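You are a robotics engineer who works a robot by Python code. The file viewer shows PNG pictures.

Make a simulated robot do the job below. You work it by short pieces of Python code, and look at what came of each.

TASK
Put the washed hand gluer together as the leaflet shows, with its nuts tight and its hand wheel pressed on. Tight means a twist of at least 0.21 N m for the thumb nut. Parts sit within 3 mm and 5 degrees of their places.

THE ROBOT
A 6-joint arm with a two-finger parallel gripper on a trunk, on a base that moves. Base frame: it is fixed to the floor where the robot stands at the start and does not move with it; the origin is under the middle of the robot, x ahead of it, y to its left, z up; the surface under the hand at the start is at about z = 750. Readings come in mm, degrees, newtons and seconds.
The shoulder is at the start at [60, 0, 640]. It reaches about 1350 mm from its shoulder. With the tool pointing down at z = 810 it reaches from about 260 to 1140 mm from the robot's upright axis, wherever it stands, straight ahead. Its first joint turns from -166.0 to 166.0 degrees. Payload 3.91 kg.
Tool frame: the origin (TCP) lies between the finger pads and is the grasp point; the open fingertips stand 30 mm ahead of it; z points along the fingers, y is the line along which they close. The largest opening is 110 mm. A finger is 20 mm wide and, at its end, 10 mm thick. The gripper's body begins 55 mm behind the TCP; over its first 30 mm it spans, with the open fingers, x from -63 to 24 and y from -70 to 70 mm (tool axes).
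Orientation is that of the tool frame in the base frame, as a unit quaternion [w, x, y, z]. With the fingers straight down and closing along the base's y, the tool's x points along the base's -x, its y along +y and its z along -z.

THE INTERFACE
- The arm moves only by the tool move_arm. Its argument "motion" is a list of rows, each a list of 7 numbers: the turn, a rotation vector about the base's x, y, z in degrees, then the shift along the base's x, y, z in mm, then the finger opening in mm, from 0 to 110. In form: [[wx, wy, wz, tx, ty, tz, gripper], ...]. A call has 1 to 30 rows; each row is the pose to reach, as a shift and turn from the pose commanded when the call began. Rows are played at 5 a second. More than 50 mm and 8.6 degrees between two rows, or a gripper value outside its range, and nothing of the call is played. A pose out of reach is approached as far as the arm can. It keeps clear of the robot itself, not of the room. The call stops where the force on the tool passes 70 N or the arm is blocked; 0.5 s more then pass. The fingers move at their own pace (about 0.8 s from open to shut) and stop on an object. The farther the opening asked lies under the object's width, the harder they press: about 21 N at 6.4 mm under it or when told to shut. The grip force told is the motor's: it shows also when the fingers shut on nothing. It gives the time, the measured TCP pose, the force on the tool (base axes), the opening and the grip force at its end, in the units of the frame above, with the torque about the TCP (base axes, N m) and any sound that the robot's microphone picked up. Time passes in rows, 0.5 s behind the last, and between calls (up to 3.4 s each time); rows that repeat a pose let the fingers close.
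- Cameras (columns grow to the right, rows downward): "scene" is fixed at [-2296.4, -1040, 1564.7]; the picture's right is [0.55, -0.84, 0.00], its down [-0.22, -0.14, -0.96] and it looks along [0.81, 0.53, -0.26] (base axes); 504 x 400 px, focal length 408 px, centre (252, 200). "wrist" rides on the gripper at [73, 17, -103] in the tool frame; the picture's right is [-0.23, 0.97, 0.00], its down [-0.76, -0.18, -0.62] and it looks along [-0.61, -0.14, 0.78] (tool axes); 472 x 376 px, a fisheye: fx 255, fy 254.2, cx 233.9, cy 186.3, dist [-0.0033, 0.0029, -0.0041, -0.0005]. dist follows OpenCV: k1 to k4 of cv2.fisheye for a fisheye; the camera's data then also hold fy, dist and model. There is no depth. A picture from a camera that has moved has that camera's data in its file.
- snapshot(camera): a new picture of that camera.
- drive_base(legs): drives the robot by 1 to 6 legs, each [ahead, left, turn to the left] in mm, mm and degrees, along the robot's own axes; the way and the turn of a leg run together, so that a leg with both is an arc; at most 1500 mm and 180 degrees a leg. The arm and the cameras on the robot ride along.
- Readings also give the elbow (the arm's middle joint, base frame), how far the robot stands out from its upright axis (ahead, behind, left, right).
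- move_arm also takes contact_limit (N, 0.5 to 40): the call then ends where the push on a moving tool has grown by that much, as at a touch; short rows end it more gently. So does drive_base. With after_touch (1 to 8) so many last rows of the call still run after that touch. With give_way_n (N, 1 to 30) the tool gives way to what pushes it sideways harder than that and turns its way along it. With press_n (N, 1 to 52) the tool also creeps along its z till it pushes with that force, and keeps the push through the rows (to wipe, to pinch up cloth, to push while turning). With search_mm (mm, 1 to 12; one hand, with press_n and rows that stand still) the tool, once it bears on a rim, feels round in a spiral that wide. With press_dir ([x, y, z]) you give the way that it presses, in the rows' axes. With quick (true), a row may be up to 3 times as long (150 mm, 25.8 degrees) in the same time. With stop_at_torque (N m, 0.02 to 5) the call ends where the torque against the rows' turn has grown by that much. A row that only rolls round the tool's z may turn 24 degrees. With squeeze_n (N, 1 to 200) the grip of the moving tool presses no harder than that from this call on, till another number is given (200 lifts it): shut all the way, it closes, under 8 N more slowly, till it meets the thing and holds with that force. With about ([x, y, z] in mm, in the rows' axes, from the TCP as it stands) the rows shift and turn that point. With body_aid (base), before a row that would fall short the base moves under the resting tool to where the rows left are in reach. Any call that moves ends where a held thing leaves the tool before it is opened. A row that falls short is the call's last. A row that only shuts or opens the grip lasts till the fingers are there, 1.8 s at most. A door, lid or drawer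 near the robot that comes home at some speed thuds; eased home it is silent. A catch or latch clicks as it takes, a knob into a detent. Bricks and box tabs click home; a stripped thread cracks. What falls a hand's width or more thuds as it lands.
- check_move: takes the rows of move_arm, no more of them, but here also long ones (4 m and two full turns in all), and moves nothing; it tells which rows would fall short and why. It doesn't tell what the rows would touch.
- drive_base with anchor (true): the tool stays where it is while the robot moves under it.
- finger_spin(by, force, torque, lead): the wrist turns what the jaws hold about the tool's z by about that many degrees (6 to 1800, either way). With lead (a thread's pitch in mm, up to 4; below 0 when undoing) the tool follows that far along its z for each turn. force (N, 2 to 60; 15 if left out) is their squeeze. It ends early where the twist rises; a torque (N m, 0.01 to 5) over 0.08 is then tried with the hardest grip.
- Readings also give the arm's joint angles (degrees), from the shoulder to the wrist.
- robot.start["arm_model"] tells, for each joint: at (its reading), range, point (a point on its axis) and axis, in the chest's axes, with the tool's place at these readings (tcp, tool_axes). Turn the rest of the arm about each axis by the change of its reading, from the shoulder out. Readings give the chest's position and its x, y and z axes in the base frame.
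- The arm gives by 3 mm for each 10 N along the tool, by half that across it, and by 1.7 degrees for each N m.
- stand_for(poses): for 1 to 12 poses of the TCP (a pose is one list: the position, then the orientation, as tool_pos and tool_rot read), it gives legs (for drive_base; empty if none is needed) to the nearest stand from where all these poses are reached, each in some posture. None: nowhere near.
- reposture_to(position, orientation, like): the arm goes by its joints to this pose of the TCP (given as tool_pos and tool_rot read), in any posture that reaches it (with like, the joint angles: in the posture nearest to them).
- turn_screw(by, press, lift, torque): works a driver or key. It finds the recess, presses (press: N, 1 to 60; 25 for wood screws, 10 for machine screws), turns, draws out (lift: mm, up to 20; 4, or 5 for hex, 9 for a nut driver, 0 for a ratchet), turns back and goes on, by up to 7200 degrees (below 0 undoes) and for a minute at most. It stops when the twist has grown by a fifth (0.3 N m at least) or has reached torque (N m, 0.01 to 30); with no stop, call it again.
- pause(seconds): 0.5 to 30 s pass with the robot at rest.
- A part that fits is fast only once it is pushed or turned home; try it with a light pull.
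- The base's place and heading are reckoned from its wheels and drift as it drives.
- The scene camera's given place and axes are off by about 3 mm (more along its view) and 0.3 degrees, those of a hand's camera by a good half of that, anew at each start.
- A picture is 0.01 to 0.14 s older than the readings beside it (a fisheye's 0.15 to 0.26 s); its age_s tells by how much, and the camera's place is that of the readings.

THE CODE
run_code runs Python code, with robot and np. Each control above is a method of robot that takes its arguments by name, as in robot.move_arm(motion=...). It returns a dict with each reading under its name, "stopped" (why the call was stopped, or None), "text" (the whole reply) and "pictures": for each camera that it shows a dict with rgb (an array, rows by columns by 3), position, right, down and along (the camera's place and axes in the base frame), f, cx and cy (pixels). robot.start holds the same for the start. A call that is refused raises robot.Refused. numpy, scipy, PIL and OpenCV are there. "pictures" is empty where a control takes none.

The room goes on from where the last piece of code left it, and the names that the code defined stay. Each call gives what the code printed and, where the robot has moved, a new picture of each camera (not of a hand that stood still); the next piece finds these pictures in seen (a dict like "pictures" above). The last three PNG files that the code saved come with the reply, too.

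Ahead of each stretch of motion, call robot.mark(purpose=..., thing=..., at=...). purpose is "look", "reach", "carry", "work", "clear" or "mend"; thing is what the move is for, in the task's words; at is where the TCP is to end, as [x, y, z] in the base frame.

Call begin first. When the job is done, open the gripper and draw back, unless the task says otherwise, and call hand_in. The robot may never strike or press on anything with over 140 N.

Request:
begin()

```text
The code runs in /workdir/runs/start0.
clock: 0.0
tool_pos: [541.0, -404.6, 1055.7]
tool_rot: [0.0, 0.0, 1.0, 0.0]
ft_force: [-0.1, 0.1, 0.4]
ft_torque: [0.04, -0.01, -0.03]
finger_gap: 109.9
gripper_force: 0.0
joint angles: [40.2, 3.0, 0.0, 88.3, 0.0, 88.6, -40.2]
elbow: [119.4, -51.4, 1229.9]
robot x, y, heading: [0.9, -3.1, -0.0]
stands out: [657.0, 305.0, 305.0, 475.0]
chest position: [62.4, -0.9, 639.4]
chest axes: [[1.0, 0.0, -0.0027], [0.0, 1.0, 0.0015], [0.0027, -0.0015, 1.0]]
at 0 s; pictures: scene, wrist
```

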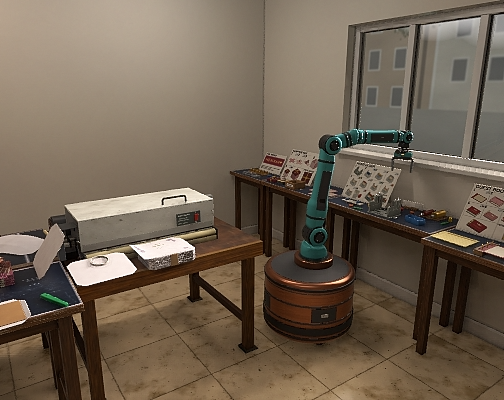

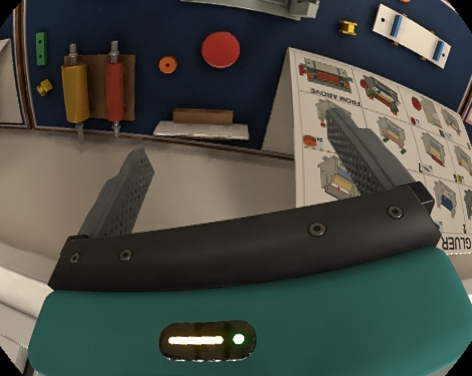

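```python
from PIL import Image
import cv2, os
print(robot.start.keys())
print(robot.start['arm_model'])
P=robot.start['pictures']
for k,v in P.items():
    print(k,{a:b for a,b in v.items() if a!='rgb'})
def up(img,name,s=3,box=None):
    im=Image.fromarray(np.asarray(img).astype(np.uint8))
    if box: im=im.crop(box)
    im=im.resize((int(im.width*s),int(im.height*s)),Image.LANCZOS); im.save(name)
up(P['wrist']['rgb'],'w.png',3)
up(P['scene']['rgb'],'s.png',6,(280,120,504,290))
print(os.listdir('.'))
```

```text
dict_keys(['stopped', 'text', 'clock', 'tool_pos', 'tool_rot', 'ft_force', 'ft_torque', 'finger_gap', 'gripper_force', 'joint angles', 'elbow', 'robot x, y, heading', 'stands out', 'chest position', 'chest axes', 'pictures', 'arm_model'])
{'at': [40.16, 2.96, 0.0, 88.34, 0.03, 88.6, -40.16], 'range': [[-164.0, 164.0], [-84.0, 118.0], [0.0, 0.0], [2.0, 147.0], [-164.0, 164.0], [-115.0, 115.0], [-172.0, 172.0]], 'point': [[-1.3, 0.7, -149.3], [-1.8, 1.0, 0.7], [4.8, -4.7, 178.3], [55.3, -47.7, 590.5], [189.8, -161.2, 633.3], [474.1, -401.1, 626.0], [474.4, -401.3, 556.0]], 'axis': [[0.0027, -0.0015, -1.0], [0.6449, 0.7642, 0.0006], [0.0, 0.0, 0.0], [0.6449, 0.7642, 0.0006], [0.7641, -0.6448, -0.0196], [0.645, 0.7642, 0.0012], [0.0044, -0.0022, -1.0]], 'slides': [False, False, False, False, False, False, False], 'tcp': [475.0, -401.6, 421.0], 'tool_axes': [[-1.0, 0.0, -0.0044], [0.0, 1.0, -0.0022], [0.0044, -0.0022, -1.0]]}
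scene {'position': array([-2296.4, -1040. ,  1564.7]), 'right': array([ 0.5488, -0.8359,  0.    ]), 'down': array([-0.2207, -0.1449, -0.9645]), 'along': array([ 0.8063,  0.5293, -0.2641]), 'f': 407.9, 'cx': 252.0, 'cy': 200.0, 'age_s': 0.078}
wrist {'position': array([ 468.2, -388.9, 1159.1]), 'right': array([ 0.228 ,  0.9736, -0.    ]), 'down': array([ 0.7615, -0.1783,  0.6232]), 'along': array([ 0.6068, -0.1422, -0.7821]), 'f': 255.0, 'cx': 233.9, 'cy': 186.3, 'fy': 254.2, 'dist': array([-0.0033,  0.0029, -0.0041, -0.0005]), 'model': 'fisheye', 'age_s': 0.245}
['now.json', '.link', '.new', '.mark', 's.png', 'w.png', '.shown', 'printed.txt', 'pics']
at 0 s; pictures: w.png, s.png
```

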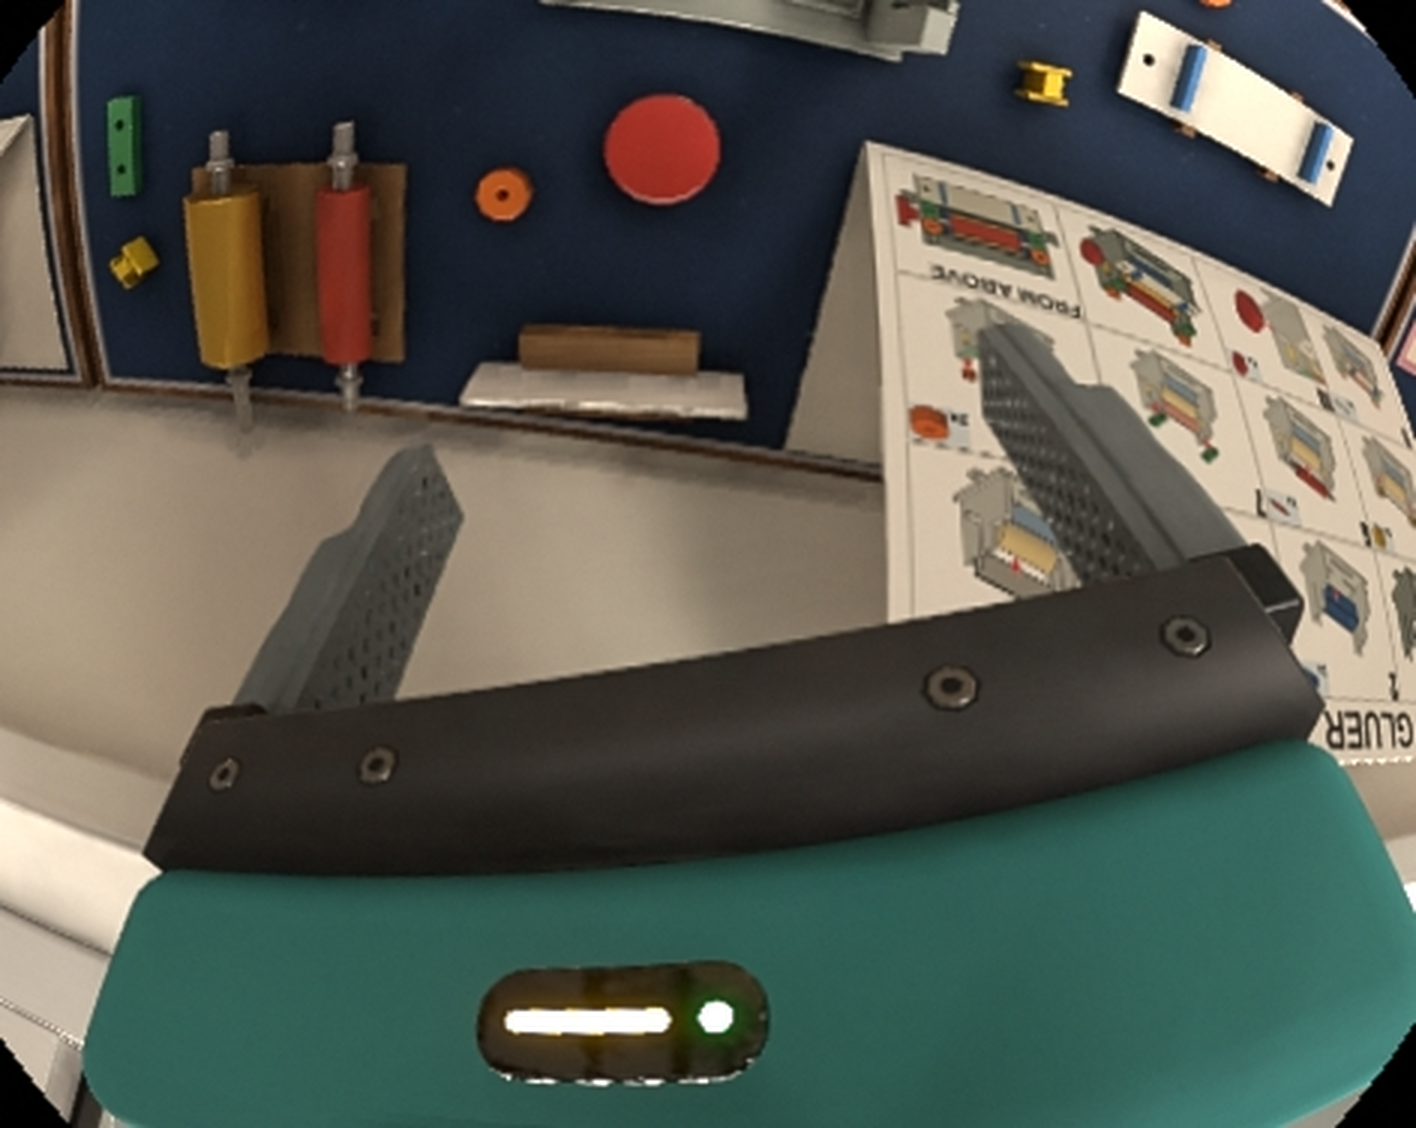

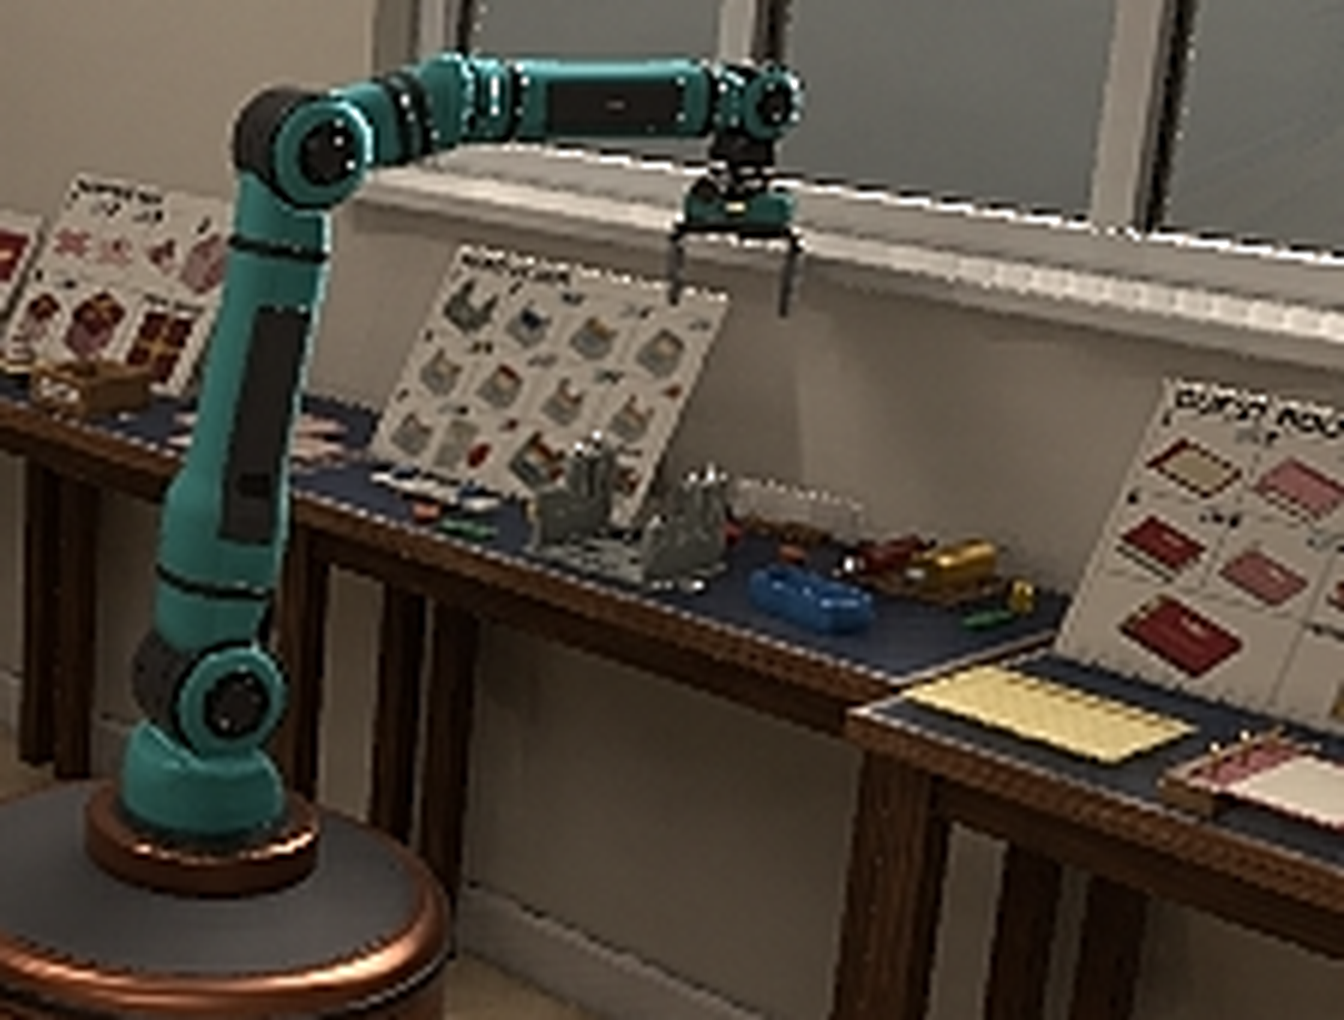

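```python
from scipy.spatial.transform import Rotation as Rot
np.set_printoptions(precision=1,suppress=True,linewidth=160)
def axes(c): return np.array([c['right'],c['down'],c['along']],float)
def proj(c,X):
    X=np.asarray(X,float); d=(X-np.asarray(c['position']))@axes(c).T
    if c.get('model')=='fisheye':
        r=np.hypot(d[...,0],d[...,1]); th=np.arctan2(r,d[...,2]); k=c['dist']
        td=th*(1+k[0]*th**2+k[1]*th**4+k[2]*th**6+k[3]*th**8); s=td/np.maximum(r,1e-9)
        return np.stack([c['cx']+c['f']*d[...,0]*s,c['cy']+c['fy']*d[...,1]*s],-1)
    return np.stack([c['cx']+c['f']*d[...,0]/d[...,2],c['cy']+c['f']*d[...,1]/d[...,2]],-1)
def ray(c,u,v):
    if c.get('model')=='fisheye':
        x=(u-c['cx'])/c['f']; y=(v-c['cy'])/c['fy']; td=np.hypot(x,y); th=td; k=c['dist']
        for i in range(15): th=td/(1+k[0]*th**2+k[1]*th**4+k[2]*th**6+k[3]*th**8)
        d=np.array([x/max(td,1e-9)*np.sin(th),y/max(td,1e-9)*np.sin(th),np.cos(th)])
    else:
        d=np.array([(u-c['cx'])/c['f'],(v-c['cy'])/c['f'],1.]); d/=np.linalg.norm(d)
    return d@axes(c)
def onz(c,u,v,z):
    d=ray(c,u,v); p=np.asarray(c['position']); return p+d*(z-p[2])/d[2]
def tri(obs):
    A=np.zeros((3,3)); b=np.zeros(3)
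    for c,u,v in obs:
        d=ray(c,u,v); M=np.eye(3)-np.outer(d,d); A+=M; b+=M@np.asarray(c['position'])
    X=np.linalg.solve(A,b)
    return X,[np.round(proj(c,X)-[u,v],1) for c,u,v in obs]
def warp(c,O,U,V,W,H):
    jj,ii=np.meshgrid(np.arange(W),np.arange(H))
    X=np.asarray(O)+jj[...,None]*np.asarray(U)+ii[...,None]*np.asarray(V)
    m=proj(c,X).astype(np.float32)
    return cv2.remap(np.asarray(c['rgb']).astype(np.uint8),m[...,0],m[...,1],cv2.INTER_CUBIC)
def top(c,z,x0,x1,y0,y1,s=3,name='top.png',grid=20,gain=1.0):
    # up = +x, left = +y
    W=int((y1-y0)*s);H=int((x1-x0)*s)
    im=warp(c,[x1,y1,z],[0,-1/s,0],[-1/s,0,0],W,H)
    im=np.clip(255*(im/255.)**(1/gain),0,255).astype(np.uint8).copy()
    if grid:
        ov=im.copy()
        for x in np.arange(np.ceil(x0/grid)*grid,x1,grid):
            r=int(round((x1-x)*s)); cv2.line(ov,(0,r),(W,r),(0,255,255),1); cv2.putText(im,'%d'%x,(2,r-2),0,0.4,(255,255,0),1);cv2.putText(ov,'%d'%x,(2,r-2),0,0.4,(255,255,0),1)
        for y in np.arange(np.ceil(y0/grid)*grid,y1,grid):
            q=int(round((y1-y)*s)); cv2.line(ov,(q,0),(q,H),(0,255,255),1); cv2.putText(im,'%d'%y,(q+2,12),0,0.4,(255,255,0),1);cv2.putText(ov,'%d'%y,(q+2,12),0,0.4,(255,255,0),1)
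        im=cv2.addWeighted(im,0.75,ov,0.25,0)
    if name: Image.fromarray(im).save(name)
    return im
W0=P['wrist'];S0=P['scene']
top(W0,750,380,800,-760,100,s=1.6,grid=50,gain=1.3)
print('leaflet bottom right',onz(W0,867/3,143/3,750),'bottom left',onz(W0,1385/3,345/3,750), 'back',onz(W0,786/3,450/3,750))
print(onz(S0,280+368/6,120+458/6,750),onz(S0,280+630/6,120+522/6,750))
for n,(u,v) in dict(tl=(460,245),tr=(730,297)).items():
    d=ray(S0,280+u/6,120+v/6); 
    for x in (650,700,750): print(n,S0['position']+d*(x-S0['position'][0])/d[0])
```

```text
leaflet bottom right [ 535.3 -316.5  750. ] bottom left [701.7  85.1 750. ] back [ 713.2 -392.6  750. ]
[665.   68.5 750. ] [ 552.6 -301.9  750. ]
tl [ 650.   -39.8 1042.9]
tl [ 700.   -22.8 1034. ]
tl [ 750.    -5.8 1025.2]
tr [ 650.  -368.5 1012.4]
tr [ 700.  -357.1 1003. ]
tr [ 750.  -345.7  993.6]
at 0 s; pictures: top.png
```

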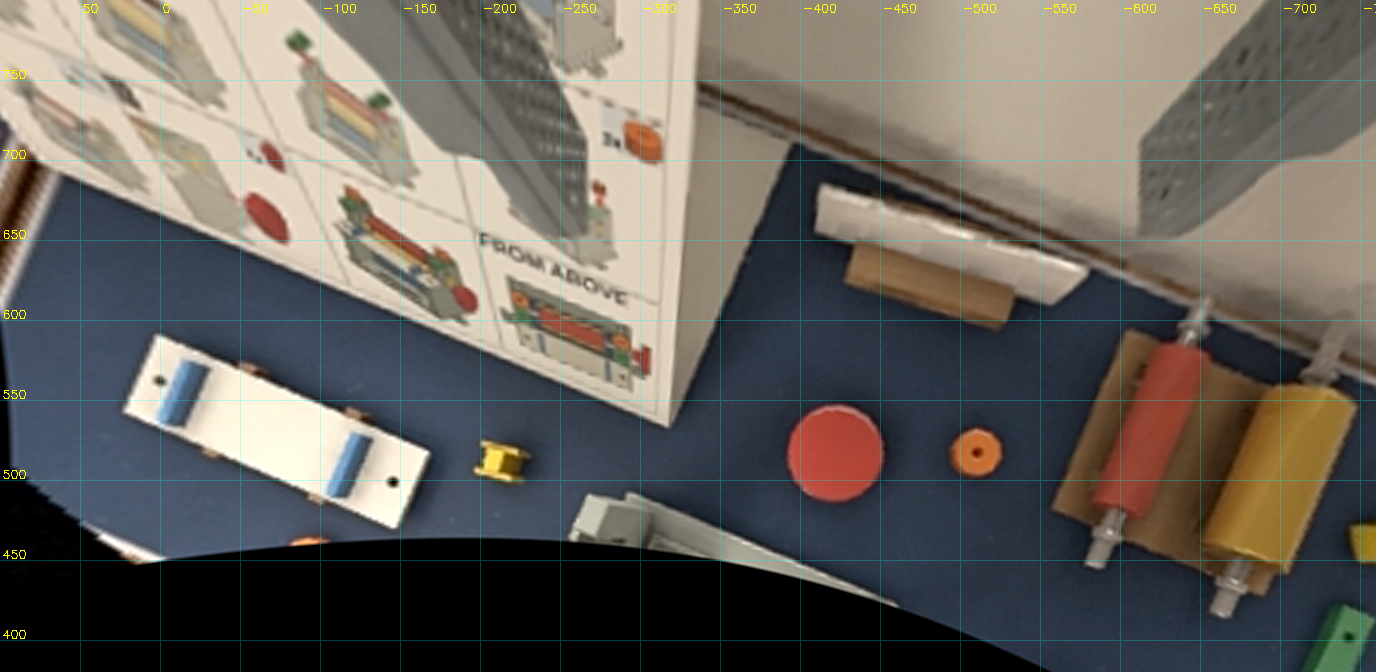

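```python
R0=np.array([[-1.,0,0],[0,1,0],[0,0,-1]])
def Rz(a): return Rot.from_euler('z',a,degrees=True).as_matrix()
def Ry(a): return Rot.from_euler('y',a,degrees=True).as_matrix()
def Rx(a): return Rot.from_euler('x',a,degrees=True).as_matrix()
def ori(yaw,tilt=0,roll=0): return Rz(yaw)@Ry(-tilt)@R0@Rz(roll)
def q2R(q): return Rot.from_quat([q[1],q[2],q[3],q[0]]).as_matrix()
def R2q(R):
    q=Rot.from_matrix(R).as_quat(); return [float(q[3]),float(q[0]),float(q[1]),float(q[2])]
st=robot.start
Rs=q2R(st['tool_rot']); ps=np.array(st['tool_pos'])
CAMP=Rs.T@(W0['position']-ps); CAMA=axes(W0)@Rs
print(CAMP,np.round(CAMA,3).tolist())
def vcam(p,R):
    c={k:v for k,v in W0.items() if k!='rgb'}; A=CAMA@R.T
    c.update(position=np.asarray(p)+R@CAMP,right=A[0],down=A[1],along=A[2]); return c
class S: pass
S.p=ps.copy();S.R=Rs.copy();S.g=110.;S.last=st
PICS={'w0':W0,'s0':S0}
from scipy.spatial.transform import Slerp
def plan(way,step=45,astep=8,ease=True,blend=0):
    """way: list of (pos,R,grip); returns list of (pos,R,grip) rows along a polyline with rounded corners"""
    pts=[(S.p,S.R,S.g)]
    for p,R,g in way:
        pts.append((pts[-1][0] if p is None else np.asarray(p,float),pts[-1][1] if R is None else R,pts[-1][2] if g is None else g))
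    rows=[]
    for (p0,Ra,g0),(p1,Rb,g1) in zip(pts[:-1],pts[1:]):
        rv=Rot.from_matrix(Rb@Ra.T).as_rotvec()
        n=max(1,int(np.ceil(max(np.linalg.norm(p1-p0)/step,np.degrees(np.linalg.norm(rv))/astep)-1e-6)))
        for i in range(1,n+1):
            t=i/n; rows.append((p0+(p1-p0)*t,Rot.from_rotvec(rv*t).as_matrix()@Ra,g0+(g1-g0)*t))
    for k in range(blend):
        Pp=np.array([S.p]+[r[0] for r in rows]); Q=Pp.copy(); Q[1:-1]=0.25*Pp[:-2]+0.5*Pp[1:-1]+0.25*Pp[2:]
        rows=[(Q[i+1],r[1],r[2]) for i,r in enumerate(rows)]
    return rows
def torows(rows):
    return [[float(x) for x in np.r_[np.degrees(Rot.from_matrix(R@S.R.T).as_rotvec()),p-S.p,g]] for p,R,g in rows]
def show(r):
    R=q2R(r['tool_rot'])
    print('t',r.get('clock'),'pos',np.array(r['tool_pos']),'yaw %.1f'%np.degrees(np.arctan2(-R[0,1],R[1,1])),'z',np.round(R[:,2],3).tolist(),'F',r['ft_force'],'T',r['ft_torque'],'gap',r['finger_gap'],'gf',r['gripper_force'],'stopped',r['stopped'])
    for l in r['text'].split('\n'):
        if not l.startswith(('clock','tool_','ft_','finger_gap','gripper_force','joint angles','elbow','robot x','stands out','chest','at ')) and l.strip(): print('   |',l)
def sync(r):
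    S.p=np.array(r['tool_pos'],float);S.R=q2R(r['tool_rot'])
def play(rows,**kw):
    r=None
    while rows:
        ch,rows=rows[:30],rows[30:]
        r=robot.move_arm(motion=torows(ch),**kw); S.last=r; S.g=ch[-1][2]
        if r['stopped'] or 'press_n' in kw or 'give_way_n' in kw: sync(r)
        else: S.p,S.R=ch[-1][0].copy(),ch[-1][1].copy()
        if r['stopped']: break
    show(r); return r
def go(way,step=45,astep=8,blend=0,**kw): return play(plan(way,step,astep,blend=blend),**kw)
def check(way,**k):
    rows=plan(way,**k); r=robot.check_move(motion=torows(rows[:30])); print(len(rows),r['text'])
def snap(name,n=4,cam='wrist'):
    cs=[robot.snapshot(camera=cam)['pictures'][cam] for i in range(n)]
    c=dict(cs[-1]); c['rgb']=np.mean([x['rgb'].astype(float) for x in cs],0); c['tp']=np.array(S.last['tool_pos']); c['tR']=q2R(S.last['tool_rot']); PICS[name]=c; return c
TY=-22.5
a=np.array([np.cos(np.radians(TY)),np.sin(np.radians(TY)),0]); b=np.array([-a[1],a[0],0]); Z=np.array([0,0,1.])
LBR=np.array([535.3,-316.5,750]); Lup=a*np.sin(np.radians(25))+Z*np.cos(np.radians(25)); Ln=-a*np.cos(np.radians(25))+Z*np.sin(np.radians(25))
def lookpose(sb,su,dist,tilt,roll=-13):
    R=ori(TY,tilt,roll); cam=LBR+b*sb+Lup*su+Ln*dist; return cam-R@CAMP,R
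ims=[]
for sb,su,dist,tilt in [(105,140,205,45),(315,140,205,45)]:
    p,R=lookpose(sb,su,dist,tilt); c=vcam(p,R); im=W0['rgb'].copy()
    for s_ in (0,105,210,315,420):
        cv2.polylines(im,[proj(c,[LBR+b*s_+Lup*t for t in np.linspace(0,297,20)]).astype(np.int32)],False,(255,255,0),1)
    for t in (0,90,180,270,297):
        cv2.polylines(im,[proj(c,[LBR+b*s_+Lup*t for s_ in np.linspace(0,420,20)]).astype(np.int32)],False,(255,255,0),1)
    ims.append(im); tips=[p+R@[x,y,30] for x in(-10,10) for y in (-65,65)]
    print(p,c['position'],[round((t-LBR)@Ln) for t in tips], round((p+R@[-63,70,-55]-LBR)@Ln))
up(np.hstack(ims),'v.png',1.5)
check([(*lookpose(105,140,205,45),110)])
```

```text
[  72.8   15.7 -103.4] [[-0.228, 0.974, 0.0], [-0.762, -0.178, -0.623], [-0.607, -0.142, 0.782]]
[ 575.1 -218.2  943.1] [ 458.5 -171.   963.5] [46, 56, 53, 63] 118
[655.5 -24.2 943.1] [538.9  23.  963.5] [46, 56, 53, 63] 118
6 every row is in reach
at 0 s; pictures: scene, wrist, v.png
```

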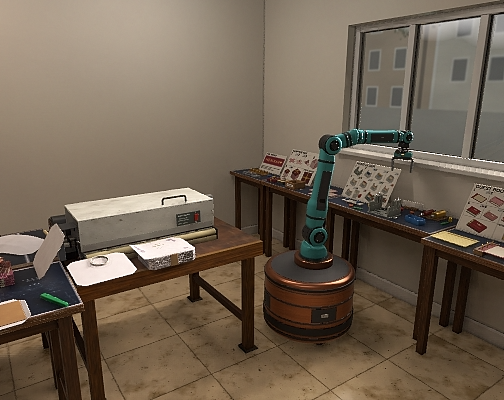

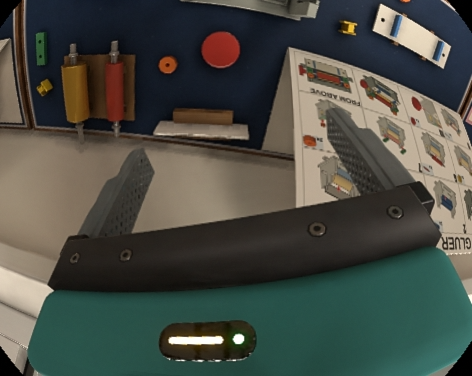

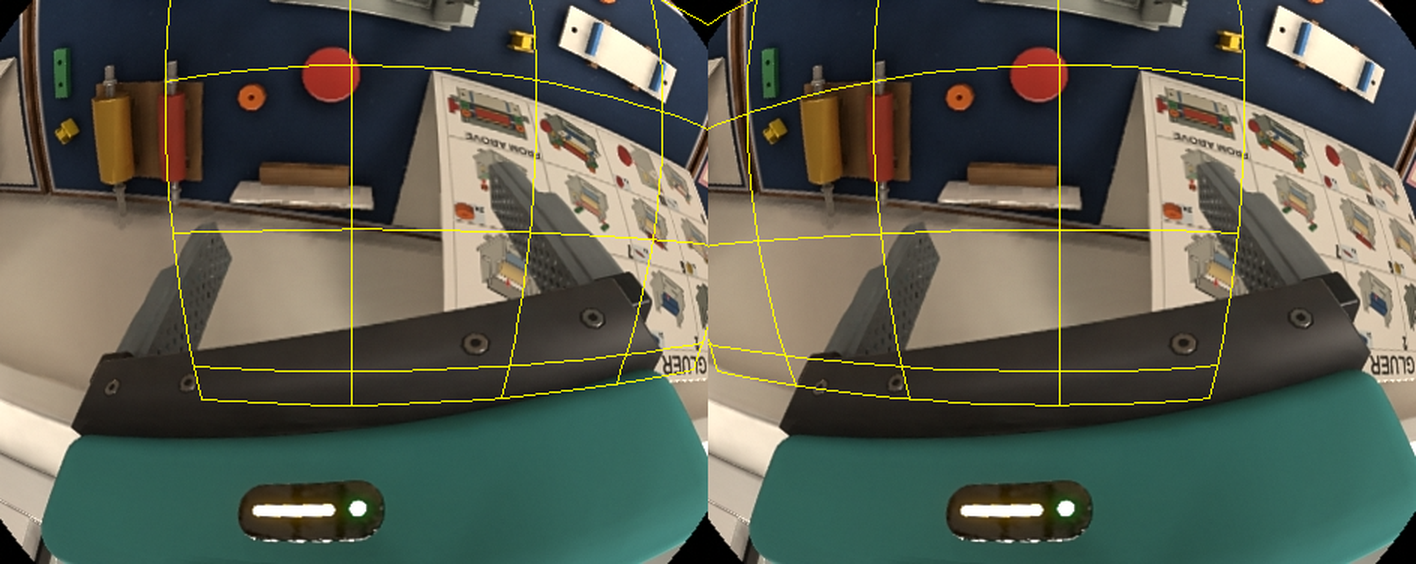

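```python
def clearL(rows):
    m=1e9
    for p,R,g in rows:
        for q in [[x,y,30] for x in(-10,10) for y in (-65,65)]+[[-63,y,-55] for y in(-70,70)]:
            m=min(m,(p+R@q-LBR)@Ln)
    return m
p,R=lookpose(112,185,190,51)
rows=plan([(p,R,110)]); print(p,clearL(rows))
robot.mark(purpose='look',thing='leaflet',at=p.tolist())
play(rows)
c=snap('l1')
def leaf(c,s0,s1,t0,t1,s=5,name='leaf.png'):
    im=warp(c,LBR+b*s1+Lup*t1,-b/s,-Lup/s,int((s1-s0)*s),int((t1-t0)*s))
    g=cv2.GaussianBlur(im,(0,0),s*0.7); im=np.clip(im.astype(float)*1.6-g*0.6,0,255).astype(np.uint8)
    Image.fromarray(im).save(name)
leaf(c,-10,300,70,300,s=4.5)
```

```text
[ 609.3 -224.7  990.8] 36.653072550501626
t 2.0 pos [ 608.3 -223.9  991.7] yaw -14.3 z [0.713, -0.298, -0.635] F [0.2, 0.3, -0.7] T [0.01, 0.01, -0.01] gap 109.9 gf 0.1 stopped None
   | joints allow a turn about the tool's z of: [180.0, -160.0]
at 2 s; pictures: scene, wrist, leaf.png
```

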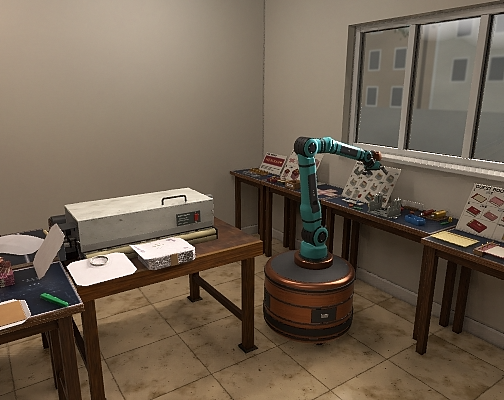

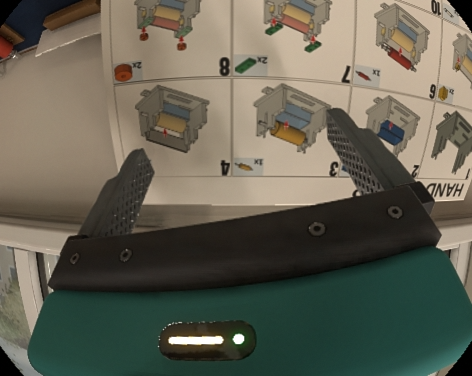

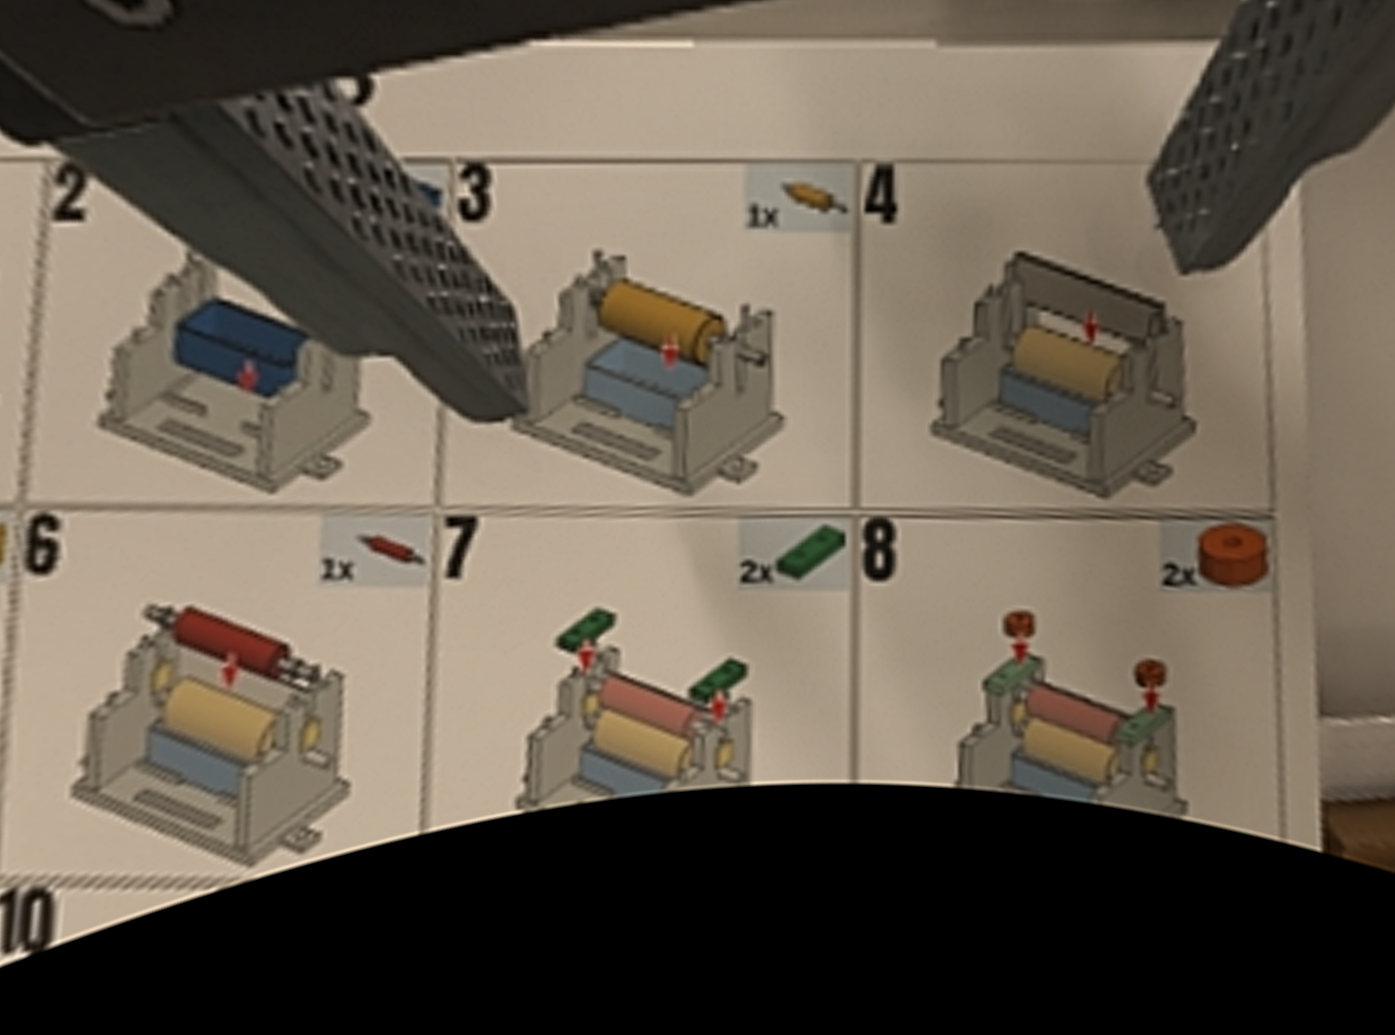

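```python
p,R=lookpose(305,160,185,46)
rows=plan([(p,R,110)]); print(p,clearL(rows))
robot.mark(purpose='look',thing='leaflet',at=p.tolist())
play(rows)
c=snap('l2')
leaf(c,150,430,40,300,s=5)
```

```text
[676.5 -43.7 954.9] 26.691468298317638
t 4.3 pos [672.7 -42.3 955.6] yaw -13.2 z [0.665, -0.274, -0.695] F [0.3, 0.5, -0.7] T [0.0, -0.01, 0.0] gap 109.9 gf 0.1 stopped None
   | joints allow a turn about the tool's z of: [140.0, -200.0]
at 4 s; pictures: scene, wrist, leaf.png
```

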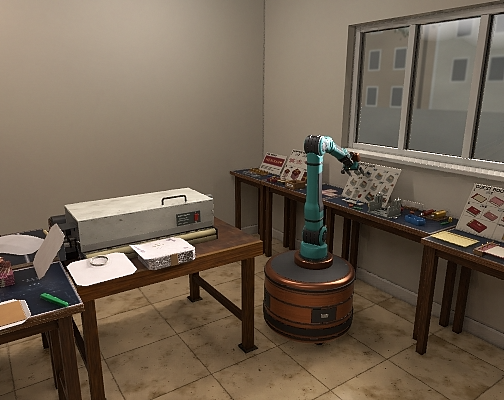

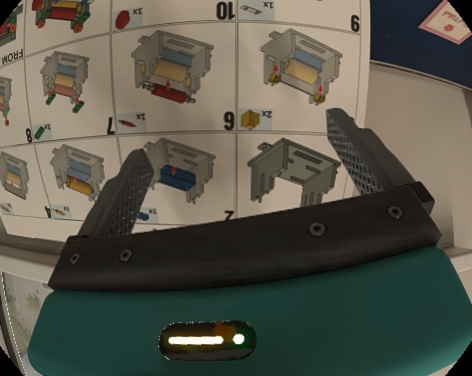

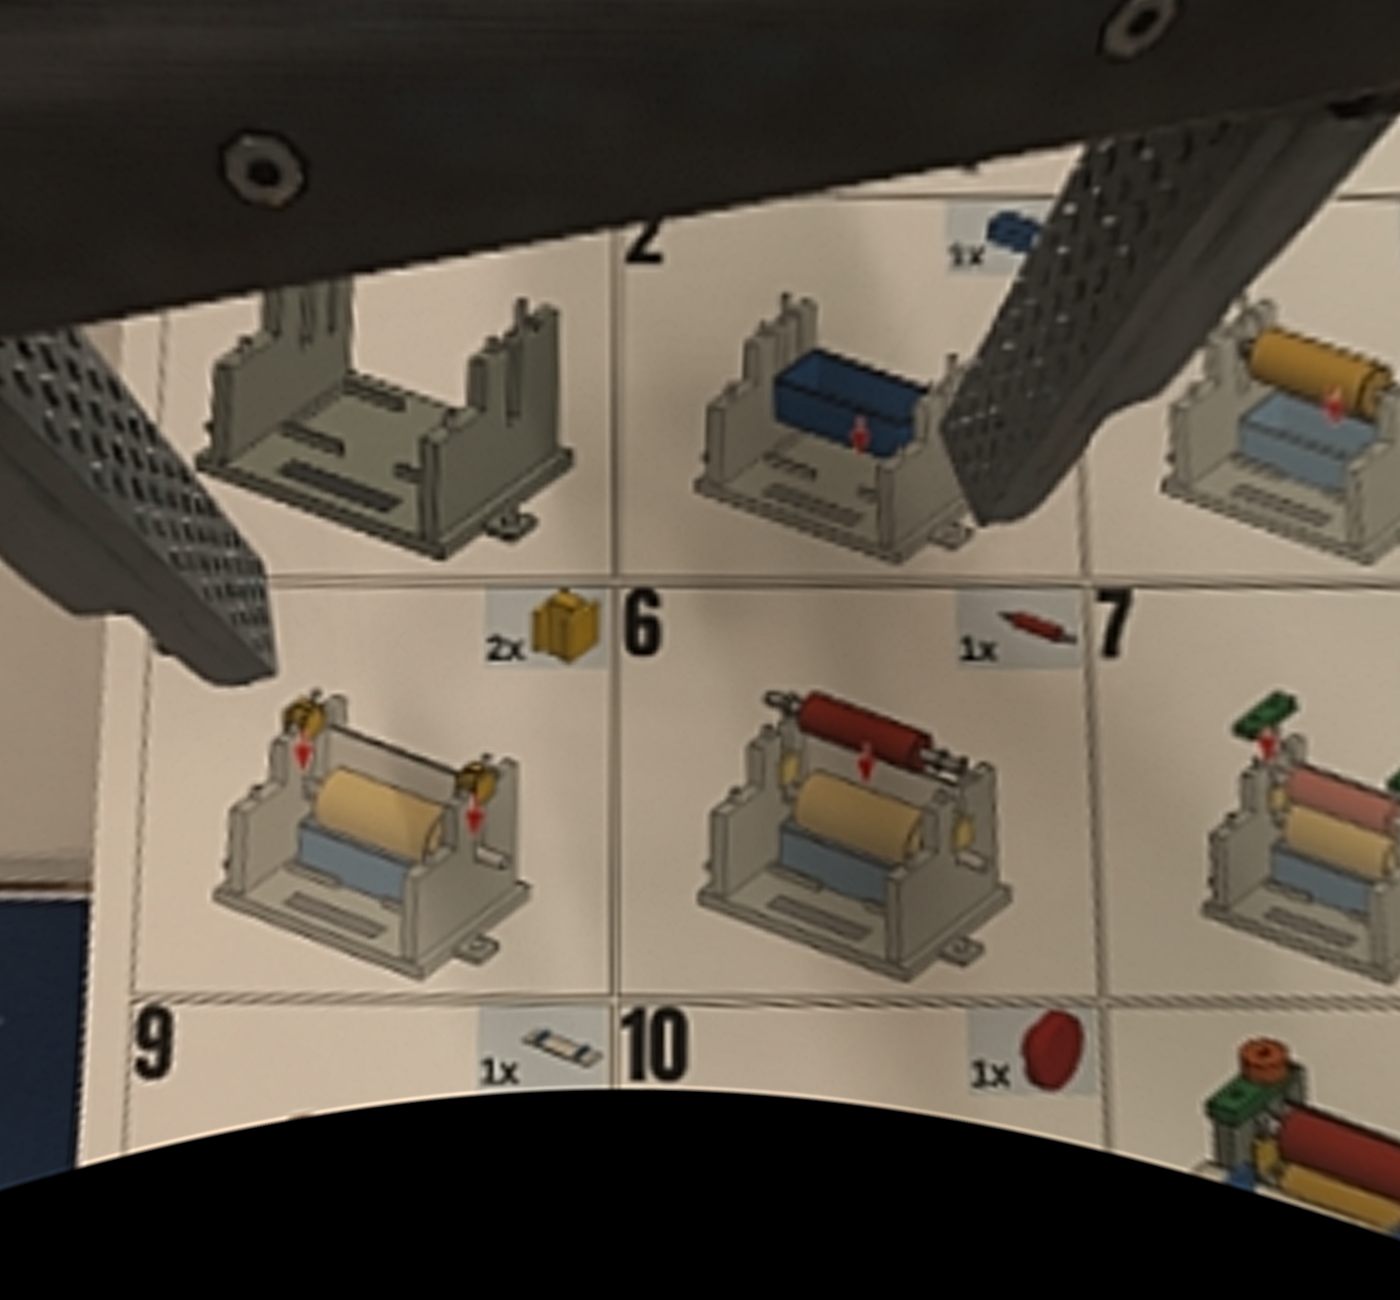

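```python
r=robot.snapshot(camera='wrist'); print({k:v for k,v in r.items() if k not in('pictures','text')})
p,R=lookpose(200,72,178,28)
rows=plan([(p,R,110)]); print(p,clearL(rows))
robot.mark(purpose='look',thing='leaflet',at=p.tolist())
play(rows)
c=snap('l3')
leaf(c,190,420,-5,120,s=6,name='leafa.png');leaf(c,-10,220,-5,190,s=6,name='leafb.png')
```

```text
{'stopped': None, 'taken': ''}
[ 596.9 -124.4  834.1] 11.98380682620016
t 5.8 pos [ 596.2 -123.5  835.1] yaw -10.9 z [0.434, -0.174, -0.884] F [-0.1, -0.6, -0.4] T [0.01, 0.0, 0.0] gap 109.9 gf 0.0 stopped None
   | joints allow a turn about the tool's z of: [160.0, -170.0]
at 6 s; pictures: scene, wrist, leafa.png, leafb.png
```

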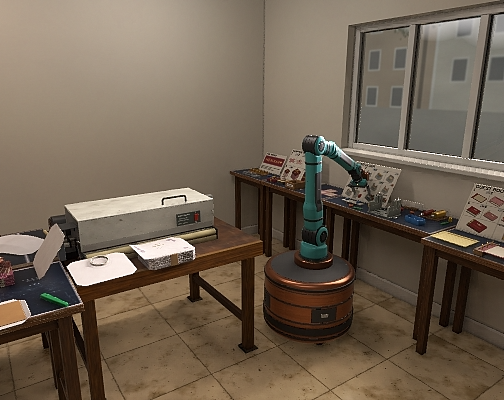

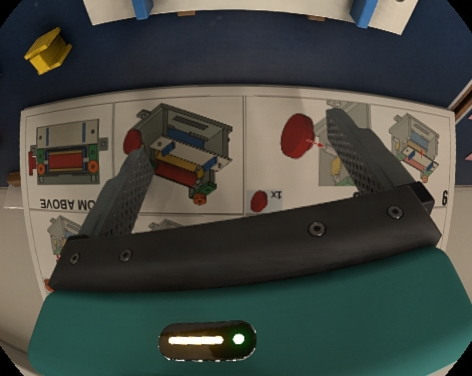

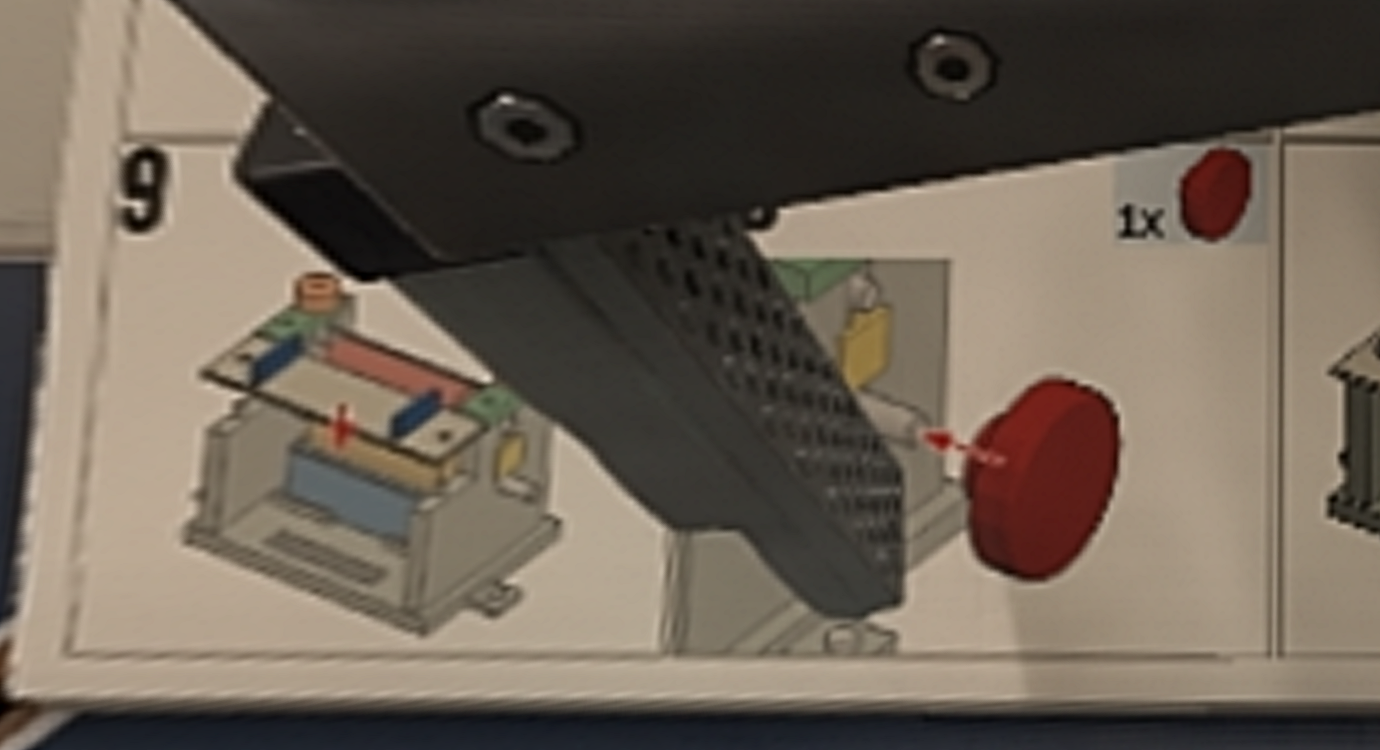

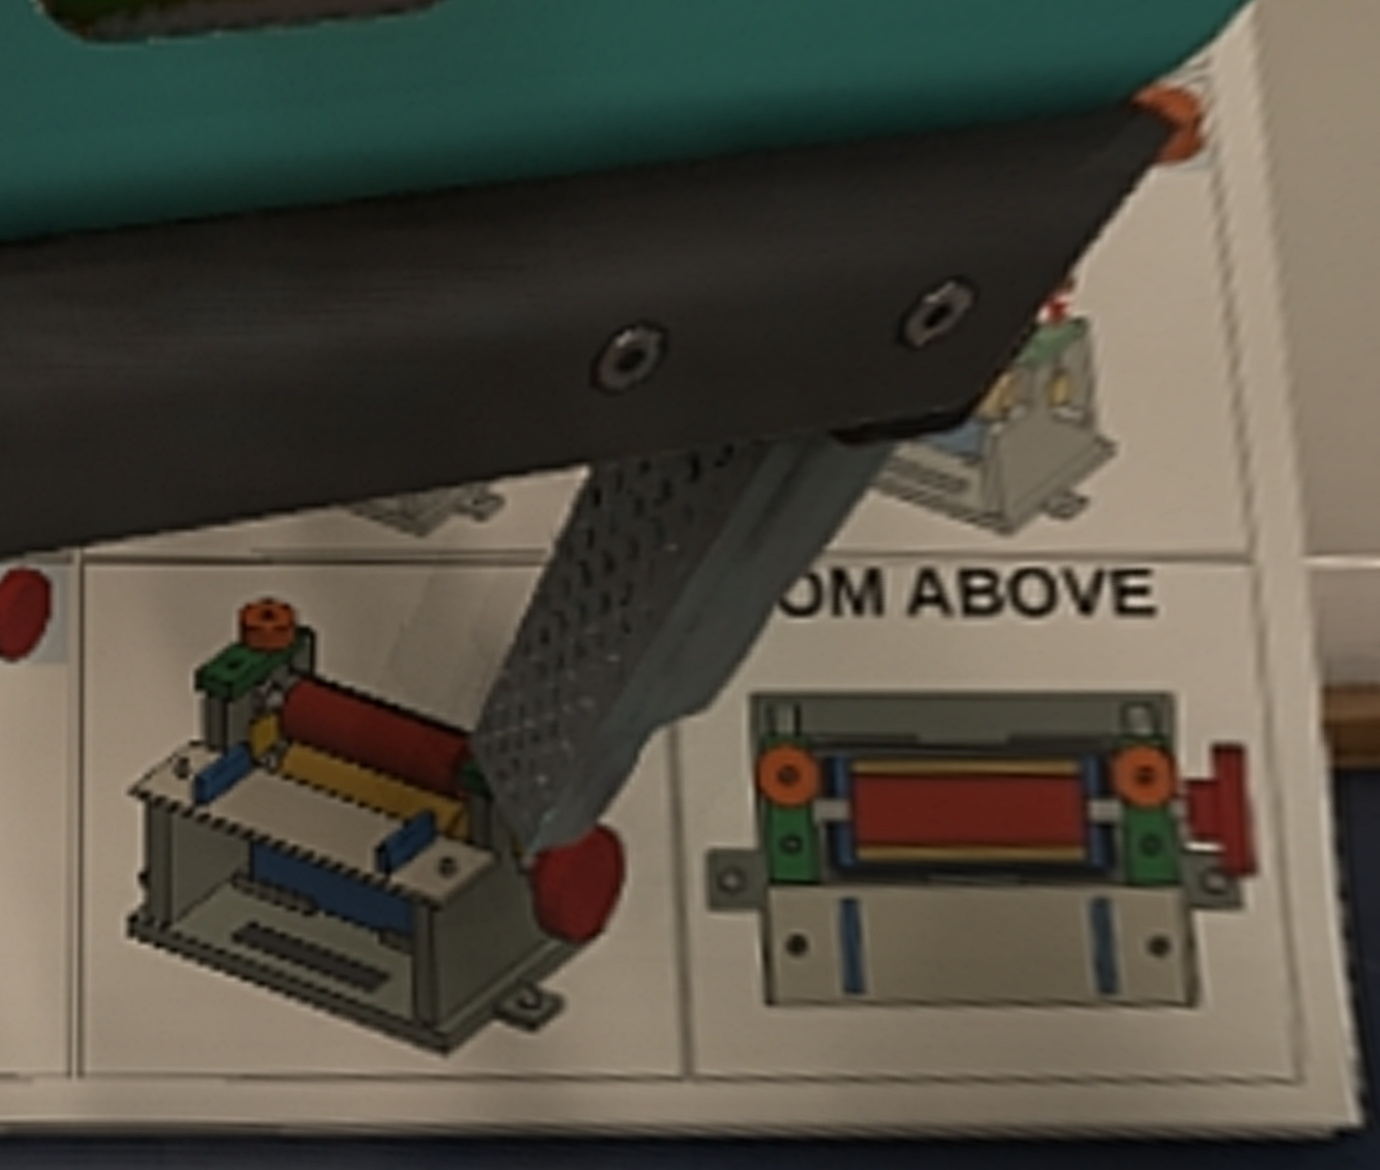

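```python
def T2(p): p=np.asarray(p); return np.array([p@a,p@b,p[2]])
for n,(u,v,z) in dict(tray=(812,600,770),frameFL=(528,548,755),frameFR=(668,588,755),frameBR=(724,572,755),green=(468,527,755),nut=(427,512,758),edge1=(300,505,750),edge2=(850,703,750)).items():
    X=onz(S0,280+u/6,120+v/6,z); print(n,X,T2(X))
for n,(u,v) in dict(l=(595,440),r=(712,470)).items():
    d=ray(S0,280+u/6,120+v/6)
    for x in (400,450): print(n,S0['position']+d*(x-S0['position'][0])/d[0])
s=snap('s1',6,'scene'); up(s['rgb'],'s.png',10,(335,170,465,240))
print(S.last['joint angles'],S.last['elbow'])
```

```text
tray [ 294.6 -561.5  770. ] [ 487.  -406.1  770. ]
frameFL [ 365.2 -239.6  755. ] [429.1 -81.6 755. ]
frameFR [ 301.8 -413.2  755. ] [ 437.  -266.3  755. ]
frameBR [ 394.1 -449.1  755. ] [ 535.9 -264.1  755. ]
green [ 410.1 -153.9  755. ] [437.7  14.7 755. ]
nut [434.8 -94.9 758. ] [438.   78.7 758. ]
edge1 [406.8  54.3 750. ] [355.1 205.9 750. ]
edge2 [  51.7 -650.2  750. ] [ 296.6 -580.9  750. ]
l [ 400.  -294.9  882.1]
l [ 450.  -281.1  869.5]
r [ 400.  -424.4  866.4]
r [ 450.  -413.   853.4]
[11.1, -9.6, 0.0, 127.4, -9.0, 34.9, 4.6] [9.4, 10.2, 1233.5]
at 6 s; pictures: s.png
```

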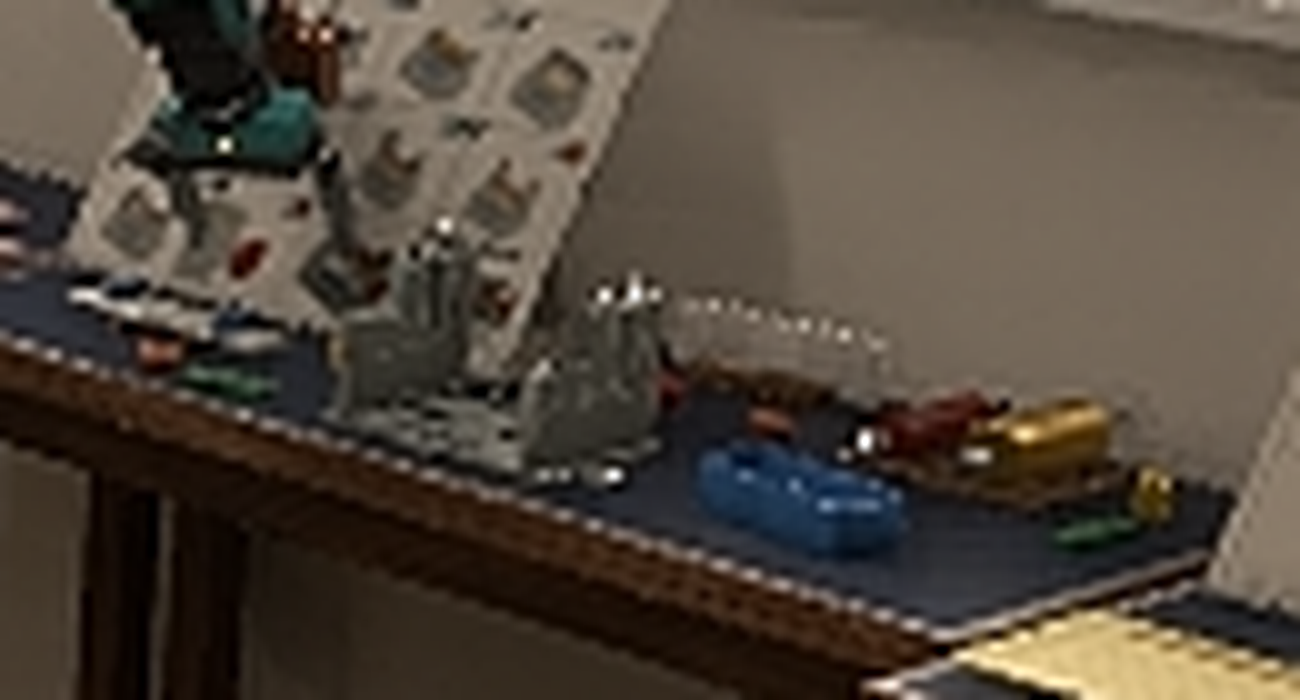

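```python
def W(A,B,z): return a*A+b*B+Z*z
Rt=ori(TY)
way=[(W(560,60,885),ori(TY,14,-7),110),(W(480,-30,925),Rt,110)]
check(way); print(T2(S.p))
robot.mark(purpose='reach',thing='glue tray',at=W(487,-406,790).tolist())
go(way,blend=1)
c=snap('f1'); up(c['rgb'],'w.png',3,(0,0,472,240))
go([(W(470,-175,925),Rt,110)])
c=snap('f2'); up(c['rgb'],'w2.png',3,(0,0,472,240))
```

```text
5 every row is in reach
[599.1 113.5 834.1]
t 7.4 pos [ 431.9 -211.   925.4] yaw -22.4 z [0.007, 0.005, -1.0] F [-0.8, 0.1, -0.4] T [-0.01, -0.03, 0.01] gap 109.9 gf 0.0 stopped None
   | joints allow a turn about the tool's z of: [180.0, -160.0]
t 9.4 pos [ 367.8 -338.9  926.5] yaw -22.4 z [0.0, 0.002, -1.0] F [0.3, 0.4, 0.1] T [-0.05, 0.02, -0.02] gap 109.9 gf 0.0 stopped None
   | joints allow a turn about the tool's z of: [190.0, -140.0]
at 9 s; pictures: scene, wrist, w.png, w2.png
```

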